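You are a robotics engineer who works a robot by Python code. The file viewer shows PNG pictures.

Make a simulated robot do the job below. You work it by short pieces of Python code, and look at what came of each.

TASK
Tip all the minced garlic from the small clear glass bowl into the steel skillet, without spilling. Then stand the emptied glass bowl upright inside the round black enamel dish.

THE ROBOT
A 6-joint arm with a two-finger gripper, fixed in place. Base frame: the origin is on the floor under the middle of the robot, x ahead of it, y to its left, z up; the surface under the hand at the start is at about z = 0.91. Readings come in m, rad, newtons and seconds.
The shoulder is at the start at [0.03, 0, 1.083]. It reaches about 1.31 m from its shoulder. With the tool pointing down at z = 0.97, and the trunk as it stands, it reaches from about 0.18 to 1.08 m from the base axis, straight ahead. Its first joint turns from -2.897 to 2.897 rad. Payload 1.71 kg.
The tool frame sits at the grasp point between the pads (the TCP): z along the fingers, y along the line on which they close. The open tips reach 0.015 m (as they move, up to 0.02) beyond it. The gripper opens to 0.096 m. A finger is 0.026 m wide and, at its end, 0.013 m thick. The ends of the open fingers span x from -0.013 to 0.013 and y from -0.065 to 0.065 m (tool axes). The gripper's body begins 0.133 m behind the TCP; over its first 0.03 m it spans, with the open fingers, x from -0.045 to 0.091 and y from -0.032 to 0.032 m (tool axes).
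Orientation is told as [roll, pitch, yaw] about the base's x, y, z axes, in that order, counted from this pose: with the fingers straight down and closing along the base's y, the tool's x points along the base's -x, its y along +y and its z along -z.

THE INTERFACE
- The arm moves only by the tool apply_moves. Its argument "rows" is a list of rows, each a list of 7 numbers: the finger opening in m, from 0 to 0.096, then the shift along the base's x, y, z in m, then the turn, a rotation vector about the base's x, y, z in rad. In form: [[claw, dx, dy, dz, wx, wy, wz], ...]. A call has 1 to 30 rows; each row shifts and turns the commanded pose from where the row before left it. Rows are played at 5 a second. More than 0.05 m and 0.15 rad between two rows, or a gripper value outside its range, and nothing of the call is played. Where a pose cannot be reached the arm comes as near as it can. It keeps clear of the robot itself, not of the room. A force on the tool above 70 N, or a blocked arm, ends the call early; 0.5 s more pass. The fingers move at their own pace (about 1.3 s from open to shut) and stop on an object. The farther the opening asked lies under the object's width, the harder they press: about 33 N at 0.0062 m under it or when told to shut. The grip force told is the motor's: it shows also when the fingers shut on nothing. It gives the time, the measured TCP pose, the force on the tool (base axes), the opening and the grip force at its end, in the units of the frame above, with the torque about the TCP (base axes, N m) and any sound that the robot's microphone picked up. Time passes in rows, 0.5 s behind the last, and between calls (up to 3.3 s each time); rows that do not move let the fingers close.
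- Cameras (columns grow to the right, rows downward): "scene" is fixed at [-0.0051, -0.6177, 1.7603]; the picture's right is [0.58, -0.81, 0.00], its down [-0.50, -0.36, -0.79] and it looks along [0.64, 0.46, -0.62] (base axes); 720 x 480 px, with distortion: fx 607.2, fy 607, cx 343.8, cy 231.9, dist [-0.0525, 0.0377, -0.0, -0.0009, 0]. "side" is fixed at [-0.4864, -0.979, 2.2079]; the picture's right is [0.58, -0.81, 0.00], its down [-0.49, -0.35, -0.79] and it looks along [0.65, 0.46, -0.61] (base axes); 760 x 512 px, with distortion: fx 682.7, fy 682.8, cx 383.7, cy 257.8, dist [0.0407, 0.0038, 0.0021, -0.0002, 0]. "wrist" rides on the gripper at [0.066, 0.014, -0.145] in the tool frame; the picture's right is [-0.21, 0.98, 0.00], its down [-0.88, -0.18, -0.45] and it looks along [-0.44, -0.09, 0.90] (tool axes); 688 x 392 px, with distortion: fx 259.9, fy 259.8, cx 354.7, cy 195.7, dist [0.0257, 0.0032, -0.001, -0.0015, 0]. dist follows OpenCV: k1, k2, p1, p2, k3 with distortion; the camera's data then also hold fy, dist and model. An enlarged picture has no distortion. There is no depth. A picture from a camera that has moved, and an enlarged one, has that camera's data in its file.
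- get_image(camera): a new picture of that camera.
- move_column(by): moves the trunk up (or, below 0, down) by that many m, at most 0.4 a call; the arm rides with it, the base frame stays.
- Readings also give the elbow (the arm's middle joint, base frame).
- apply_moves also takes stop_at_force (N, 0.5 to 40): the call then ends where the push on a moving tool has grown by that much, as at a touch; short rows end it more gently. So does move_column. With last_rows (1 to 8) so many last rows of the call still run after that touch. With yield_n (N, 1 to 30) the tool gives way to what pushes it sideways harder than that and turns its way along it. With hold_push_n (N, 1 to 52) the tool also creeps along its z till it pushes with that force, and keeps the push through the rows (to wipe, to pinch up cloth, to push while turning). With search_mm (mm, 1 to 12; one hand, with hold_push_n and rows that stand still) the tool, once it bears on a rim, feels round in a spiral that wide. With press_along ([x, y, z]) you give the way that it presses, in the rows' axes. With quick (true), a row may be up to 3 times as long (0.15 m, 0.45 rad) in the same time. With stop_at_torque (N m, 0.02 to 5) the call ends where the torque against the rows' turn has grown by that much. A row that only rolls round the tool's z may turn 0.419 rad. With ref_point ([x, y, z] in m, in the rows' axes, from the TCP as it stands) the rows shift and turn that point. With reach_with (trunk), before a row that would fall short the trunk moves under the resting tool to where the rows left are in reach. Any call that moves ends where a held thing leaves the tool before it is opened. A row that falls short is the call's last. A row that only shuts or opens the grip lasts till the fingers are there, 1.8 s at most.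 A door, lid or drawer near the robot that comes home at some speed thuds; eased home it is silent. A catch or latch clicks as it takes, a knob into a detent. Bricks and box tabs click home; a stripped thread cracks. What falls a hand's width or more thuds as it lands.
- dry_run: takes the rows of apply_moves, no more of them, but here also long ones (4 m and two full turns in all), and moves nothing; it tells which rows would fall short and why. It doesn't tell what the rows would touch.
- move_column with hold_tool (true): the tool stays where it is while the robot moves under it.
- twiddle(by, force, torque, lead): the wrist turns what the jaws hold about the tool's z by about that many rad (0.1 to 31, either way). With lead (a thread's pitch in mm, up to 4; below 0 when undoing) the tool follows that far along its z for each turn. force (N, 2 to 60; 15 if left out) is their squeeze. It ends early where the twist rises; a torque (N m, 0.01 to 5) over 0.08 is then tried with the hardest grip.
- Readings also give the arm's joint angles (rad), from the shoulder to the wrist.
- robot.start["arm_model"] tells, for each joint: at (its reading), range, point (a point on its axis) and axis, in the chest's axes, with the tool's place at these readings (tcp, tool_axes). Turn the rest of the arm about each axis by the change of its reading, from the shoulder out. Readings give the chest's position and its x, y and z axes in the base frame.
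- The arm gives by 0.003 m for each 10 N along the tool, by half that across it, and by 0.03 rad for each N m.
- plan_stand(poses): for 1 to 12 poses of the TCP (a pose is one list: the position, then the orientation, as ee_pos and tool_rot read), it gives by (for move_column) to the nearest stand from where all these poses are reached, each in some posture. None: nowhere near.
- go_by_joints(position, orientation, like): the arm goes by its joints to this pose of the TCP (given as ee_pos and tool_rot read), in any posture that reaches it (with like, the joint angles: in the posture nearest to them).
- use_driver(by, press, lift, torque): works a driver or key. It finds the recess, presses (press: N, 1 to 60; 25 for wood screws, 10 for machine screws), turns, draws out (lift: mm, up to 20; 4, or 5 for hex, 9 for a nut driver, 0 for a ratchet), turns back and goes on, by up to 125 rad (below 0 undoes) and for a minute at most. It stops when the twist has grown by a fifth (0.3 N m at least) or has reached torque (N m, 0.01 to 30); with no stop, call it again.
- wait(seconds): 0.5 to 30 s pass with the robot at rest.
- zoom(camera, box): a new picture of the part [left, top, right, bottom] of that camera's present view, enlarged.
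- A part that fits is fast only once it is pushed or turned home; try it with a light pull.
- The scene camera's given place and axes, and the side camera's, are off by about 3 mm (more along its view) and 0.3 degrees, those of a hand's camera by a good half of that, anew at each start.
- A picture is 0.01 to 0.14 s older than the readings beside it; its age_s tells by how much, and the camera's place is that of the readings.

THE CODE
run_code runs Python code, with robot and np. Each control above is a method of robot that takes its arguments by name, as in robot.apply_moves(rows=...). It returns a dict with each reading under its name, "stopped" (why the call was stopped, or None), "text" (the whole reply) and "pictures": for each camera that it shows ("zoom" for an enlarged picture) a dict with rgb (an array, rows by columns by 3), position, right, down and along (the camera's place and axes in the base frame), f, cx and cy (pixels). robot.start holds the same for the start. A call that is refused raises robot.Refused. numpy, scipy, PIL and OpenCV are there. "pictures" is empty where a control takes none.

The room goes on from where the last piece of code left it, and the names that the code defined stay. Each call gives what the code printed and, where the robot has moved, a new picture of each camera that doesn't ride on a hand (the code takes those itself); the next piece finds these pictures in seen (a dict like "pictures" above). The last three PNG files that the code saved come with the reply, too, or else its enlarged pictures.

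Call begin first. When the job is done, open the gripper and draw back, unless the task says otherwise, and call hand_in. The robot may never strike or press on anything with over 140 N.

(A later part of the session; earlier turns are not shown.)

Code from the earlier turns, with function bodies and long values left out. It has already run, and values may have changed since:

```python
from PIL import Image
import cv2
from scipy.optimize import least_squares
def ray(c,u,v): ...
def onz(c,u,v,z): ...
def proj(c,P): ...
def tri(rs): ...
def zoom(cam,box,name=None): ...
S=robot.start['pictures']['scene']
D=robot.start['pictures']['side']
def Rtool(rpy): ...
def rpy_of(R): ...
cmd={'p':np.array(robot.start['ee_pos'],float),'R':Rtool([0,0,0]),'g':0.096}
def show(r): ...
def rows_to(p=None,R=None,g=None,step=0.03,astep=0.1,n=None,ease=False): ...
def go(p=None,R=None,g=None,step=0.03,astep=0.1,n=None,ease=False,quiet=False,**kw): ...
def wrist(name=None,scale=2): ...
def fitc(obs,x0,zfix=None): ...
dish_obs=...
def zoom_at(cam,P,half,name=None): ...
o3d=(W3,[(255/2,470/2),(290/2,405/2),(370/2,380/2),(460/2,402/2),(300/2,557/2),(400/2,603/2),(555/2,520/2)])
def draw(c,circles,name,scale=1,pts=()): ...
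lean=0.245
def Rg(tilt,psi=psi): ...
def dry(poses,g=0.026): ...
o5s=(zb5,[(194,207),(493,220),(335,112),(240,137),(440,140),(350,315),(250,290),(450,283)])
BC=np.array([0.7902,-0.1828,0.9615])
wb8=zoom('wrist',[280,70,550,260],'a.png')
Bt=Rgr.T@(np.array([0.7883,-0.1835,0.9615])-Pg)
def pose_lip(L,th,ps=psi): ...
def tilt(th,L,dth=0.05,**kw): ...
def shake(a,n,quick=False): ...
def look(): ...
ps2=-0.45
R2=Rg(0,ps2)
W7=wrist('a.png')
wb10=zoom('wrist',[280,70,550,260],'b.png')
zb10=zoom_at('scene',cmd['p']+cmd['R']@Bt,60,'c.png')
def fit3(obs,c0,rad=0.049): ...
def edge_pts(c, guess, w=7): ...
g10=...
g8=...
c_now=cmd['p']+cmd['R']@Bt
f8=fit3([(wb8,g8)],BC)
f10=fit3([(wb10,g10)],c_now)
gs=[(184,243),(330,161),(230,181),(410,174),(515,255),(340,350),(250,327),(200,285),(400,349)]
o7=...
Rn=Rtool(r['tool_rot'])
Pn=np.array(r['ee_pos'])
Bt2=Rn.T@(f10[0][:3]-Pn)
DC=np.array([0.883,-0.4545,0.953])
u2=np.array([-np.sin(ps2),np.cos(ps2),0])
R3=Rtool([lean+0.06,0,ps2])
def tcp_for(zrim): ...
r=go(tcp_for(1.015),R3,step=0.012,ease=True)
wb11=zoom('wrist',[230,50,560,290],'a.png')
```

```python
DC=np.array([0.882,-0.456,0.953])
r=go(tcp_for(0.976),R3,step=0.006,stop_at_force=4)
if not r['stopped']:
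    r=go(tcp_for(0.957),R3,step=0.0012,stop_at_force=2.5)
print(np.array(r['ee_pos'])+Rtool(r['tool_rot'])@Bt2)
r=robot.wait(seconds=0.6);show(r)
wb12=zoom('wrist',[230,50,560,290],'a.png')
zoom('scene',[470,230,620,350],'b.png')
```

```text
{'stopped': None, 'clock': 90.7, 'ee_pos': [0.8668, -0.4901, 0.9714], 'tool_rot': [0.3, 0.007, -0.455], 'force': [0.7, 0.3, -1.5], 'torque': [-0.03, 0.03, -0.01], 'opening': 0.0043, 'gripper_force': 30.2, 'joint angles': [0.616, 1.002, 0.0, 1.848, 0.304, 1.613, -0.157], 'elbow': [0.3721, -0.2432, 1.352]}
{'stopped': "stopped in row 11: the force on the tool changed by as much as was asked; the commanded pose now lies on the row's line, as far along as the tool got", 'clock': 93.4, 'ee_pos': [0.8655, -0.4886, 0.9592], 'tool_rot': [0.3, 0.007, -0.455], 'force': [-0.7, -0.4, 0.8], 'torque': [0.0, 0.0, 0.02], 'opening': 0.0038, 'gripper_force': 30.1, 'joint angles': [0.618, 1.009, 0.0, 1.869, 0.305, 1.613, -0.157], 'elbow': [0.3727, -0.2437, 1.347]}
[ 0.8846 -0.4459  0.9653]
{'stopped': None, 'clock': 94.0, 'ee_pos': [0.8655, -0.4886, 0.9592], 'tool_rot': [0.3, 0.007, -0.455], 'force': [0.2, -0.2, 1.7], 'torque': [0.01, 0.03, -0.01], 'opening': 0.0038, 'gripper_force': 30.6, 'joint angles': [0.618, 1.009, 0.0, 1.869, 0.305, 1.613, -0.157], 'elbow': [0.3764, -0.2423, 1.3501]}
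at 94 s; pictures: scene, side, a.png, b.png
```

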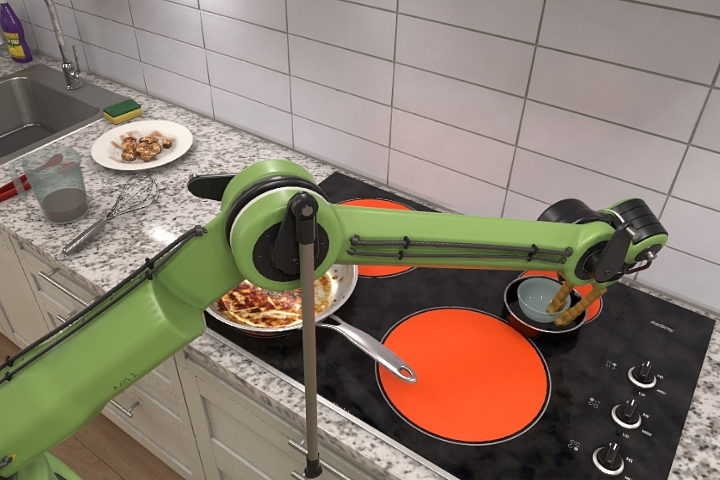

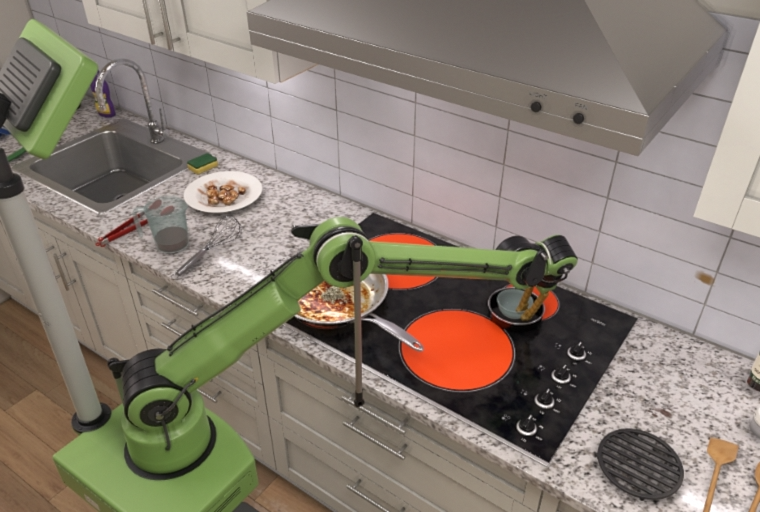

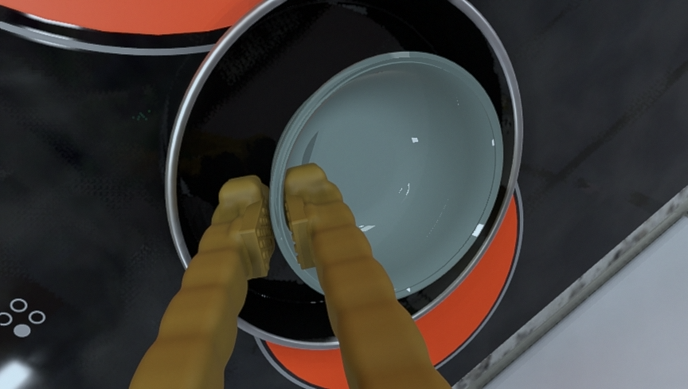

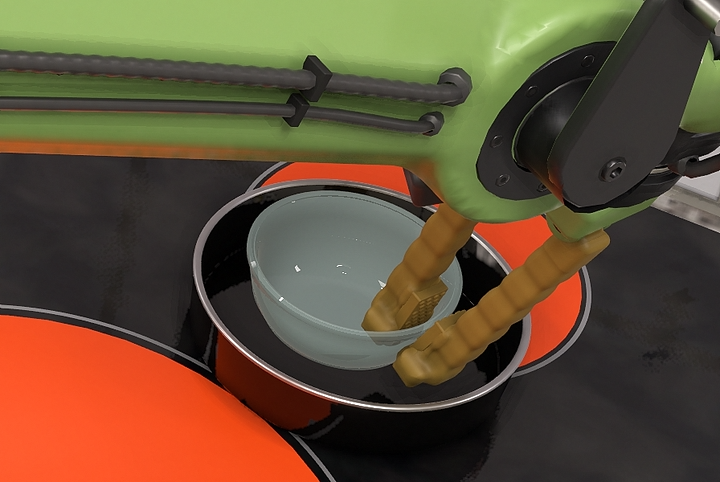

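```python
r=robot.apply_moves(rows=[[g,0,0,0,0,0,0] for g in (0.008,0.013,0.019,0.019,0.019)]);cmd['g']=0.019;show(r)
zoom('wrist',[230,50,560,290],'a.png')
r=go(cmd['p']-0.045*R3[:,2],step=0.005,stop_at_force=4)
zoom('wrist',[230,50,560,290],'b.png')
zoom('scene',[470,230,620,350],'c.png')
```

```text
{'stopped': None, 'clock': 95.1, 'ee_pos': [0.8653, -0.4886, 0.9592], 'tool_rot': [0.3, 0.001, -0.453], 'force': [1.4, 0.1, 0.3], 'torque': [0.0, -0.01, 0.01], 'opening': 0.0185, 'gripper_force': 0.1, 'joint angles': [0.618, 1.005, 0.0, 1.871, 0.307, 1.609, -0.161], 'elbow': [0.3735, -0.2413, 1.3505]}
{'stopped': None, 'clock': 97.5, 'ee_pos': [0.8611, -0.5035, 1.0026], 'tool_rot': [0.3, 0.001, -0.453], 'force': [0.4, 0.5, -0.7], 'torque': [0.01, -0.01, 0.05], 'opening': 0.0185, 'gripper_force': 0.1, 'joint angles': [0.632, 0.983, 0.0, 1.796, 0.305, 1.613, -0.173], 'elbow': [0.3649, -0.2451, 1.3628]}
at 97 s; pictures: scene, side, a.png, b.png, c.png
```

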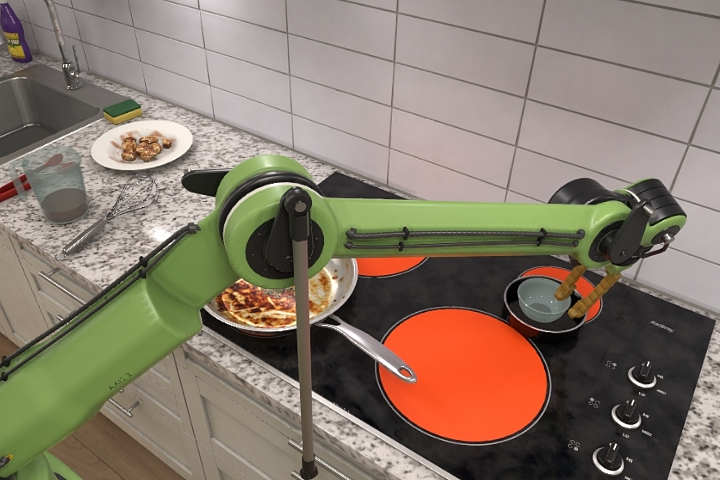

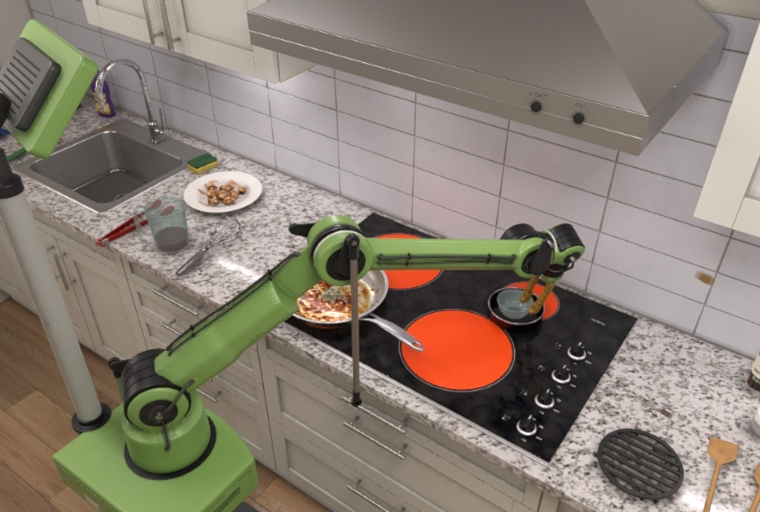

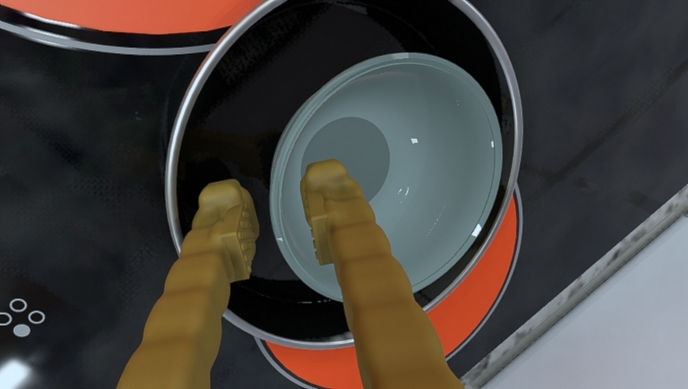

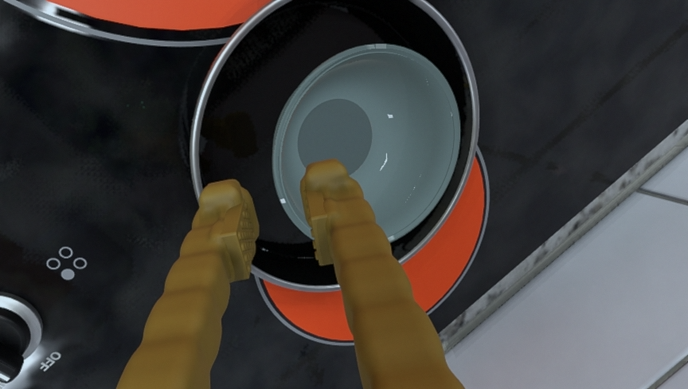

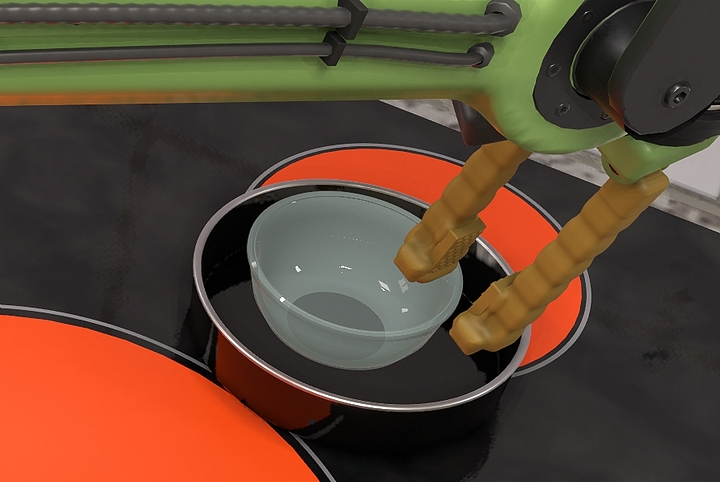

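```python
r=go(cmd['p']+[-0.03,0.02,0.08],step=0.02,ease=True,quiet=True)
r=go([0.68,-0.05,1.2],Rtool([0,0,0]),g=0.096,ease=True)
wrist('a.png')
r=go([0.52,0.2,1.25],ease=True)
wrist('b.png')
zoom('scene',[150,190,450,390],'c.png')
```

```text
{'stopped': None, 'clock': 105.1, 'ee_pos': [0.6817, -0.0528, 1.2007], 'tool_rot': [0.003, -0.006, 0.002], 'force': [-0.4, 0.5, -0.6], 'torque': [0.01, 0.01, -0.02], 'opening': 0.0956, 'gripper_force': 0.1, 'joint angles': [0.084, 0.164, 0.0, 1.815, 0.007, 1.55, -0.086], 'elbow': [0.1085, -0.0071, 1.5749]}
{'stopped': None, 'clock': 109.0, 'ee_pos': [0.5214, 0.1967, 1.2503], 'tool_rot': [0.005, -0.008, 0.003], 'force': [0.8, -1.4, 0.3], 'torque': [-0.04, 0.04, 0.01], 'opening': 0.0956, 'gripper_force': 0.0, 'joint angles': [-0.396, -0.101, 0.0, 1.721, -0.003, 1.548, 0.394], 'elbow': [-0.0175, -0.0202, 1.5823]}
at 109 s; pictures: scene, side, a.png, b.png, c.png
```

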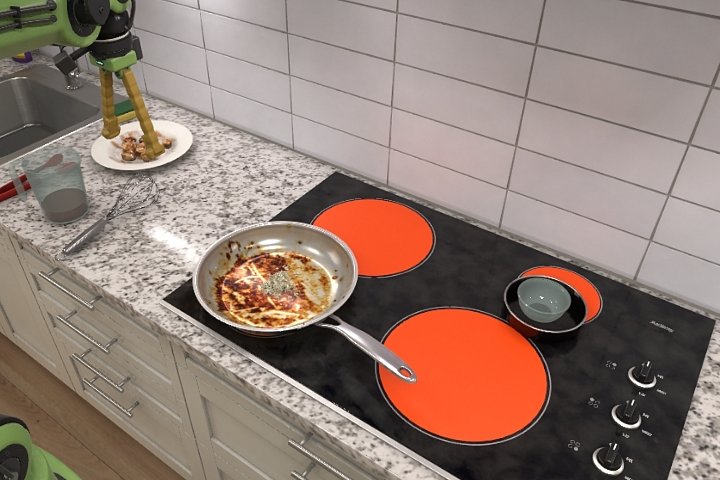

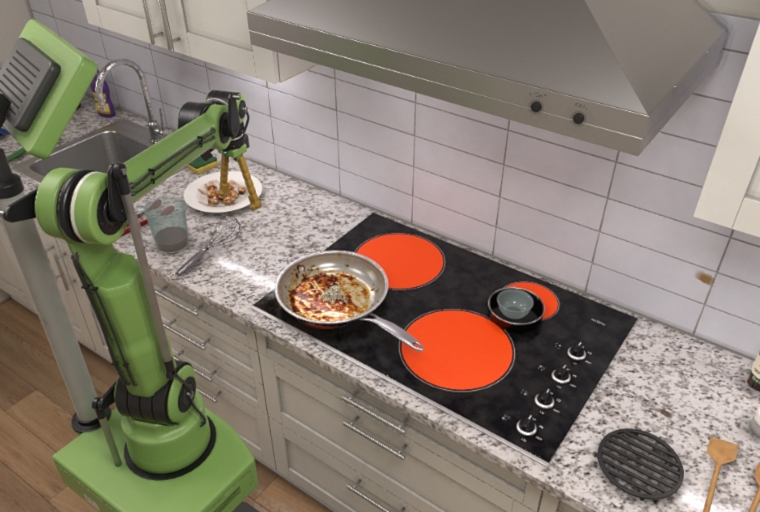

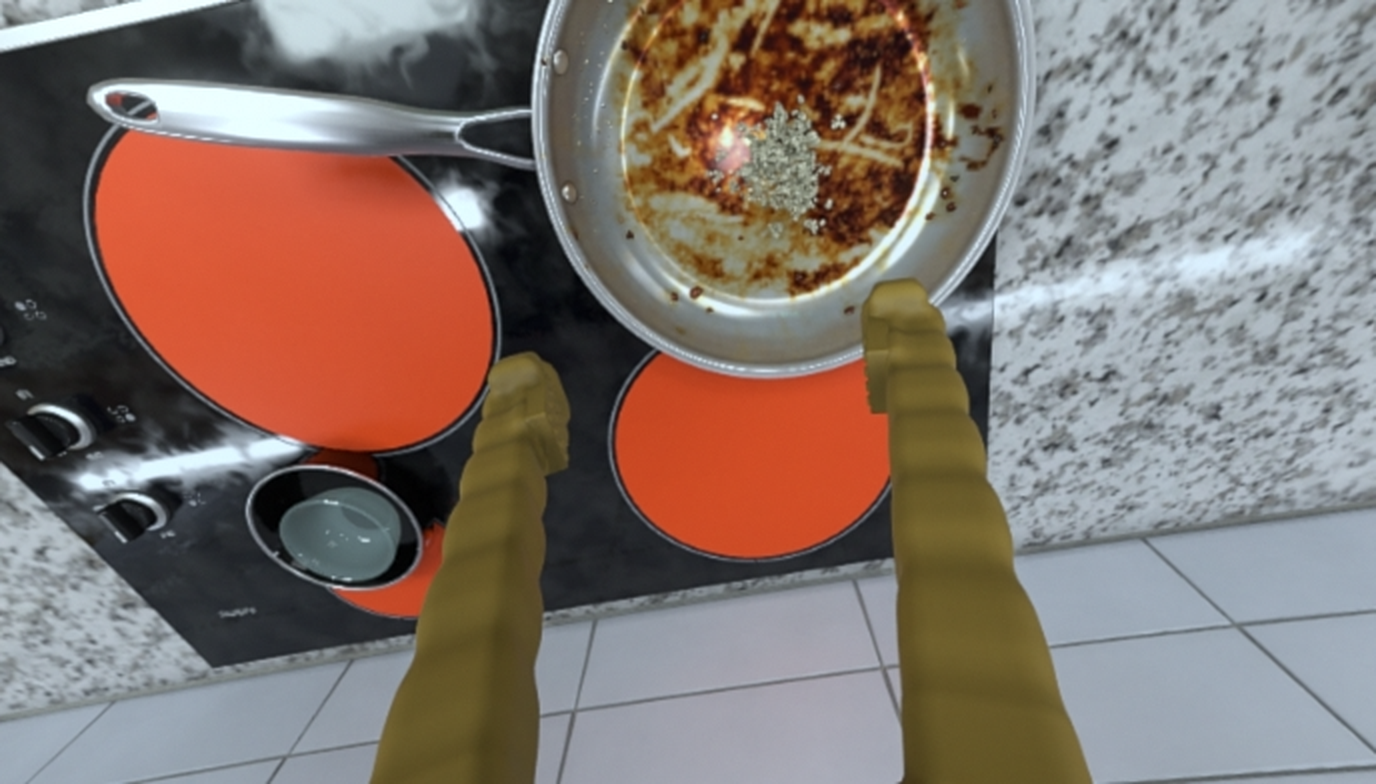

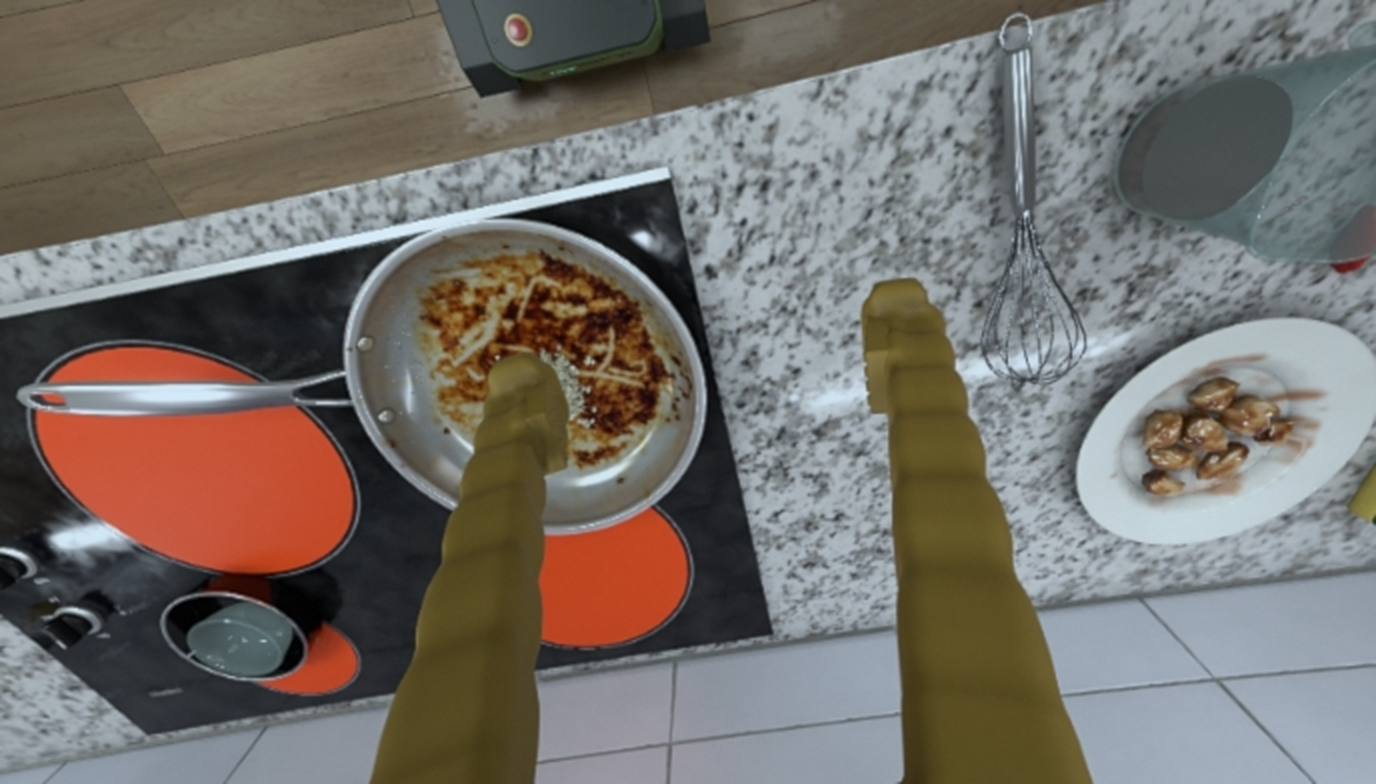

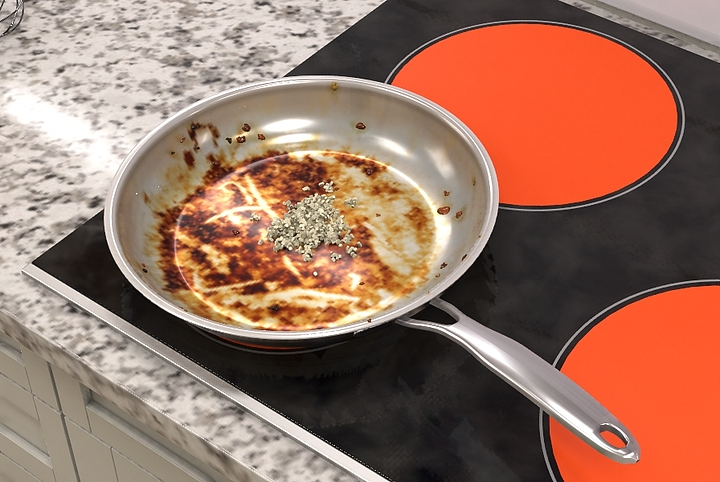

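```python
r=go([0.5065,0.3138,1.341],ease=True)
E=robot.get_image(camera='scene')['pictures']['scene']
E2=robot.get_image(camera='side')['pictures']['side']
def df(a,b):
    a=cv2.GaussianBlur(a.astype(np.float32),(0,0),1);b=cv2.GaussianBlur(b.astype(np.float32),(0,0),1)
    b*=a.mean((0,1))/b.mean((0,1));return np.clip(np.abs(a-b)*4,0,255).astype(np.uint8)
Image.fromarray(df(S['rgb'],E['rgb'])).resize((1080,720)).save('a.png')
Image.fromarray(df(D['rgb'],E2['rgb'])).resize((1140,768)).save('b.png')
zoom('scene',[480,250,620,350],'c.png')
```

```text
{'stopped': None, 'clock': 111.2, 'ee_pos': [0.5095, 0.3121, 1.3432], 'tool_rot': [0.005, -0.008, 0.001], 'force': [-0.2, -0.5, 0.3], 'torque': [0.01, -0.02, 0.0], 'opening': 0.0956, 'gripper_force': 0.1, 'joint angles': [-0.602, -0.024, 0.0, 1.525, -0.009, 1.55, 0.602], 'elbow': [0.0194, -0.0066, 1.5814]}
at 111 s; pictures: scene, side, a.png, b.png, c.png
```

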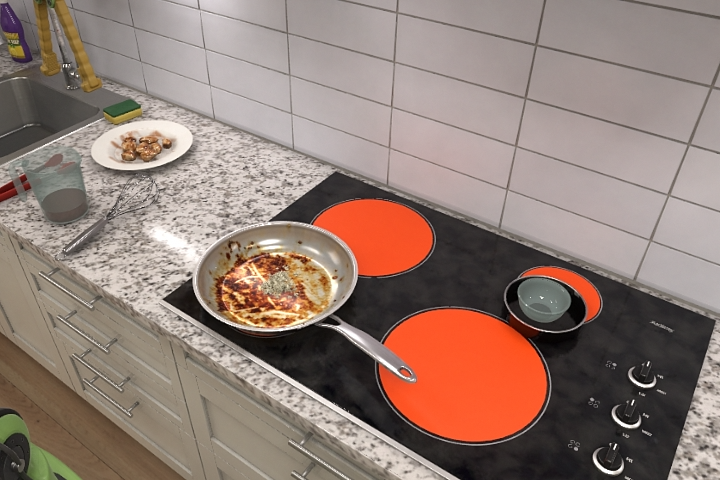

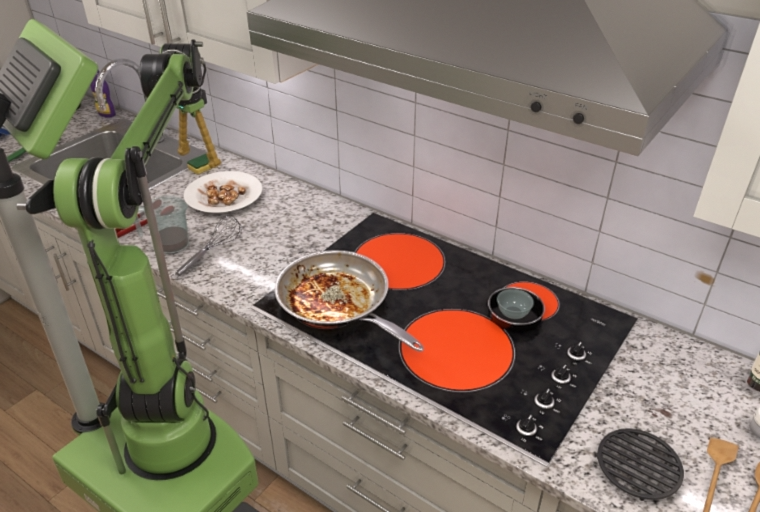

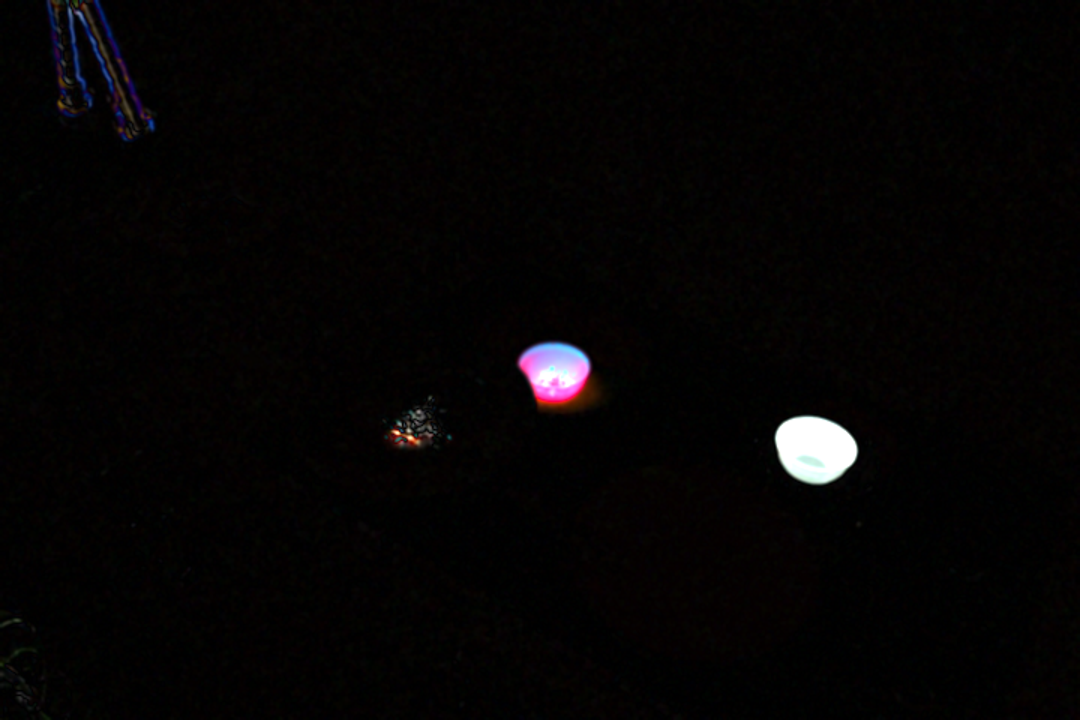

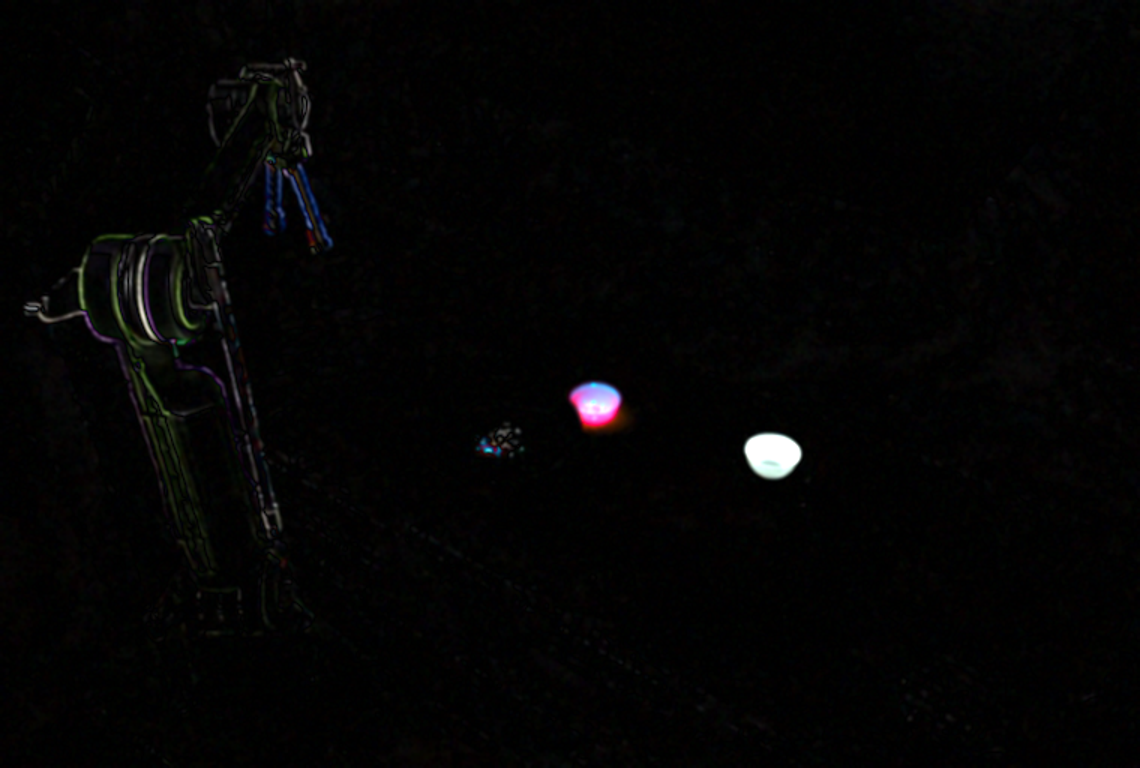

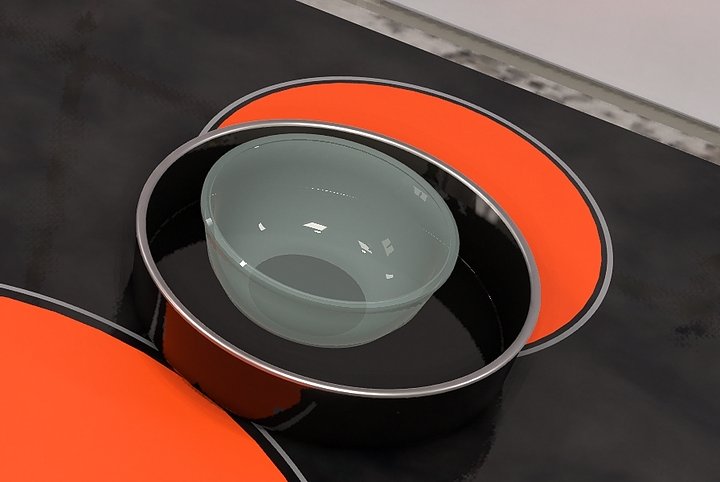

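Request:
hand_in()

```text
Handed in.
```

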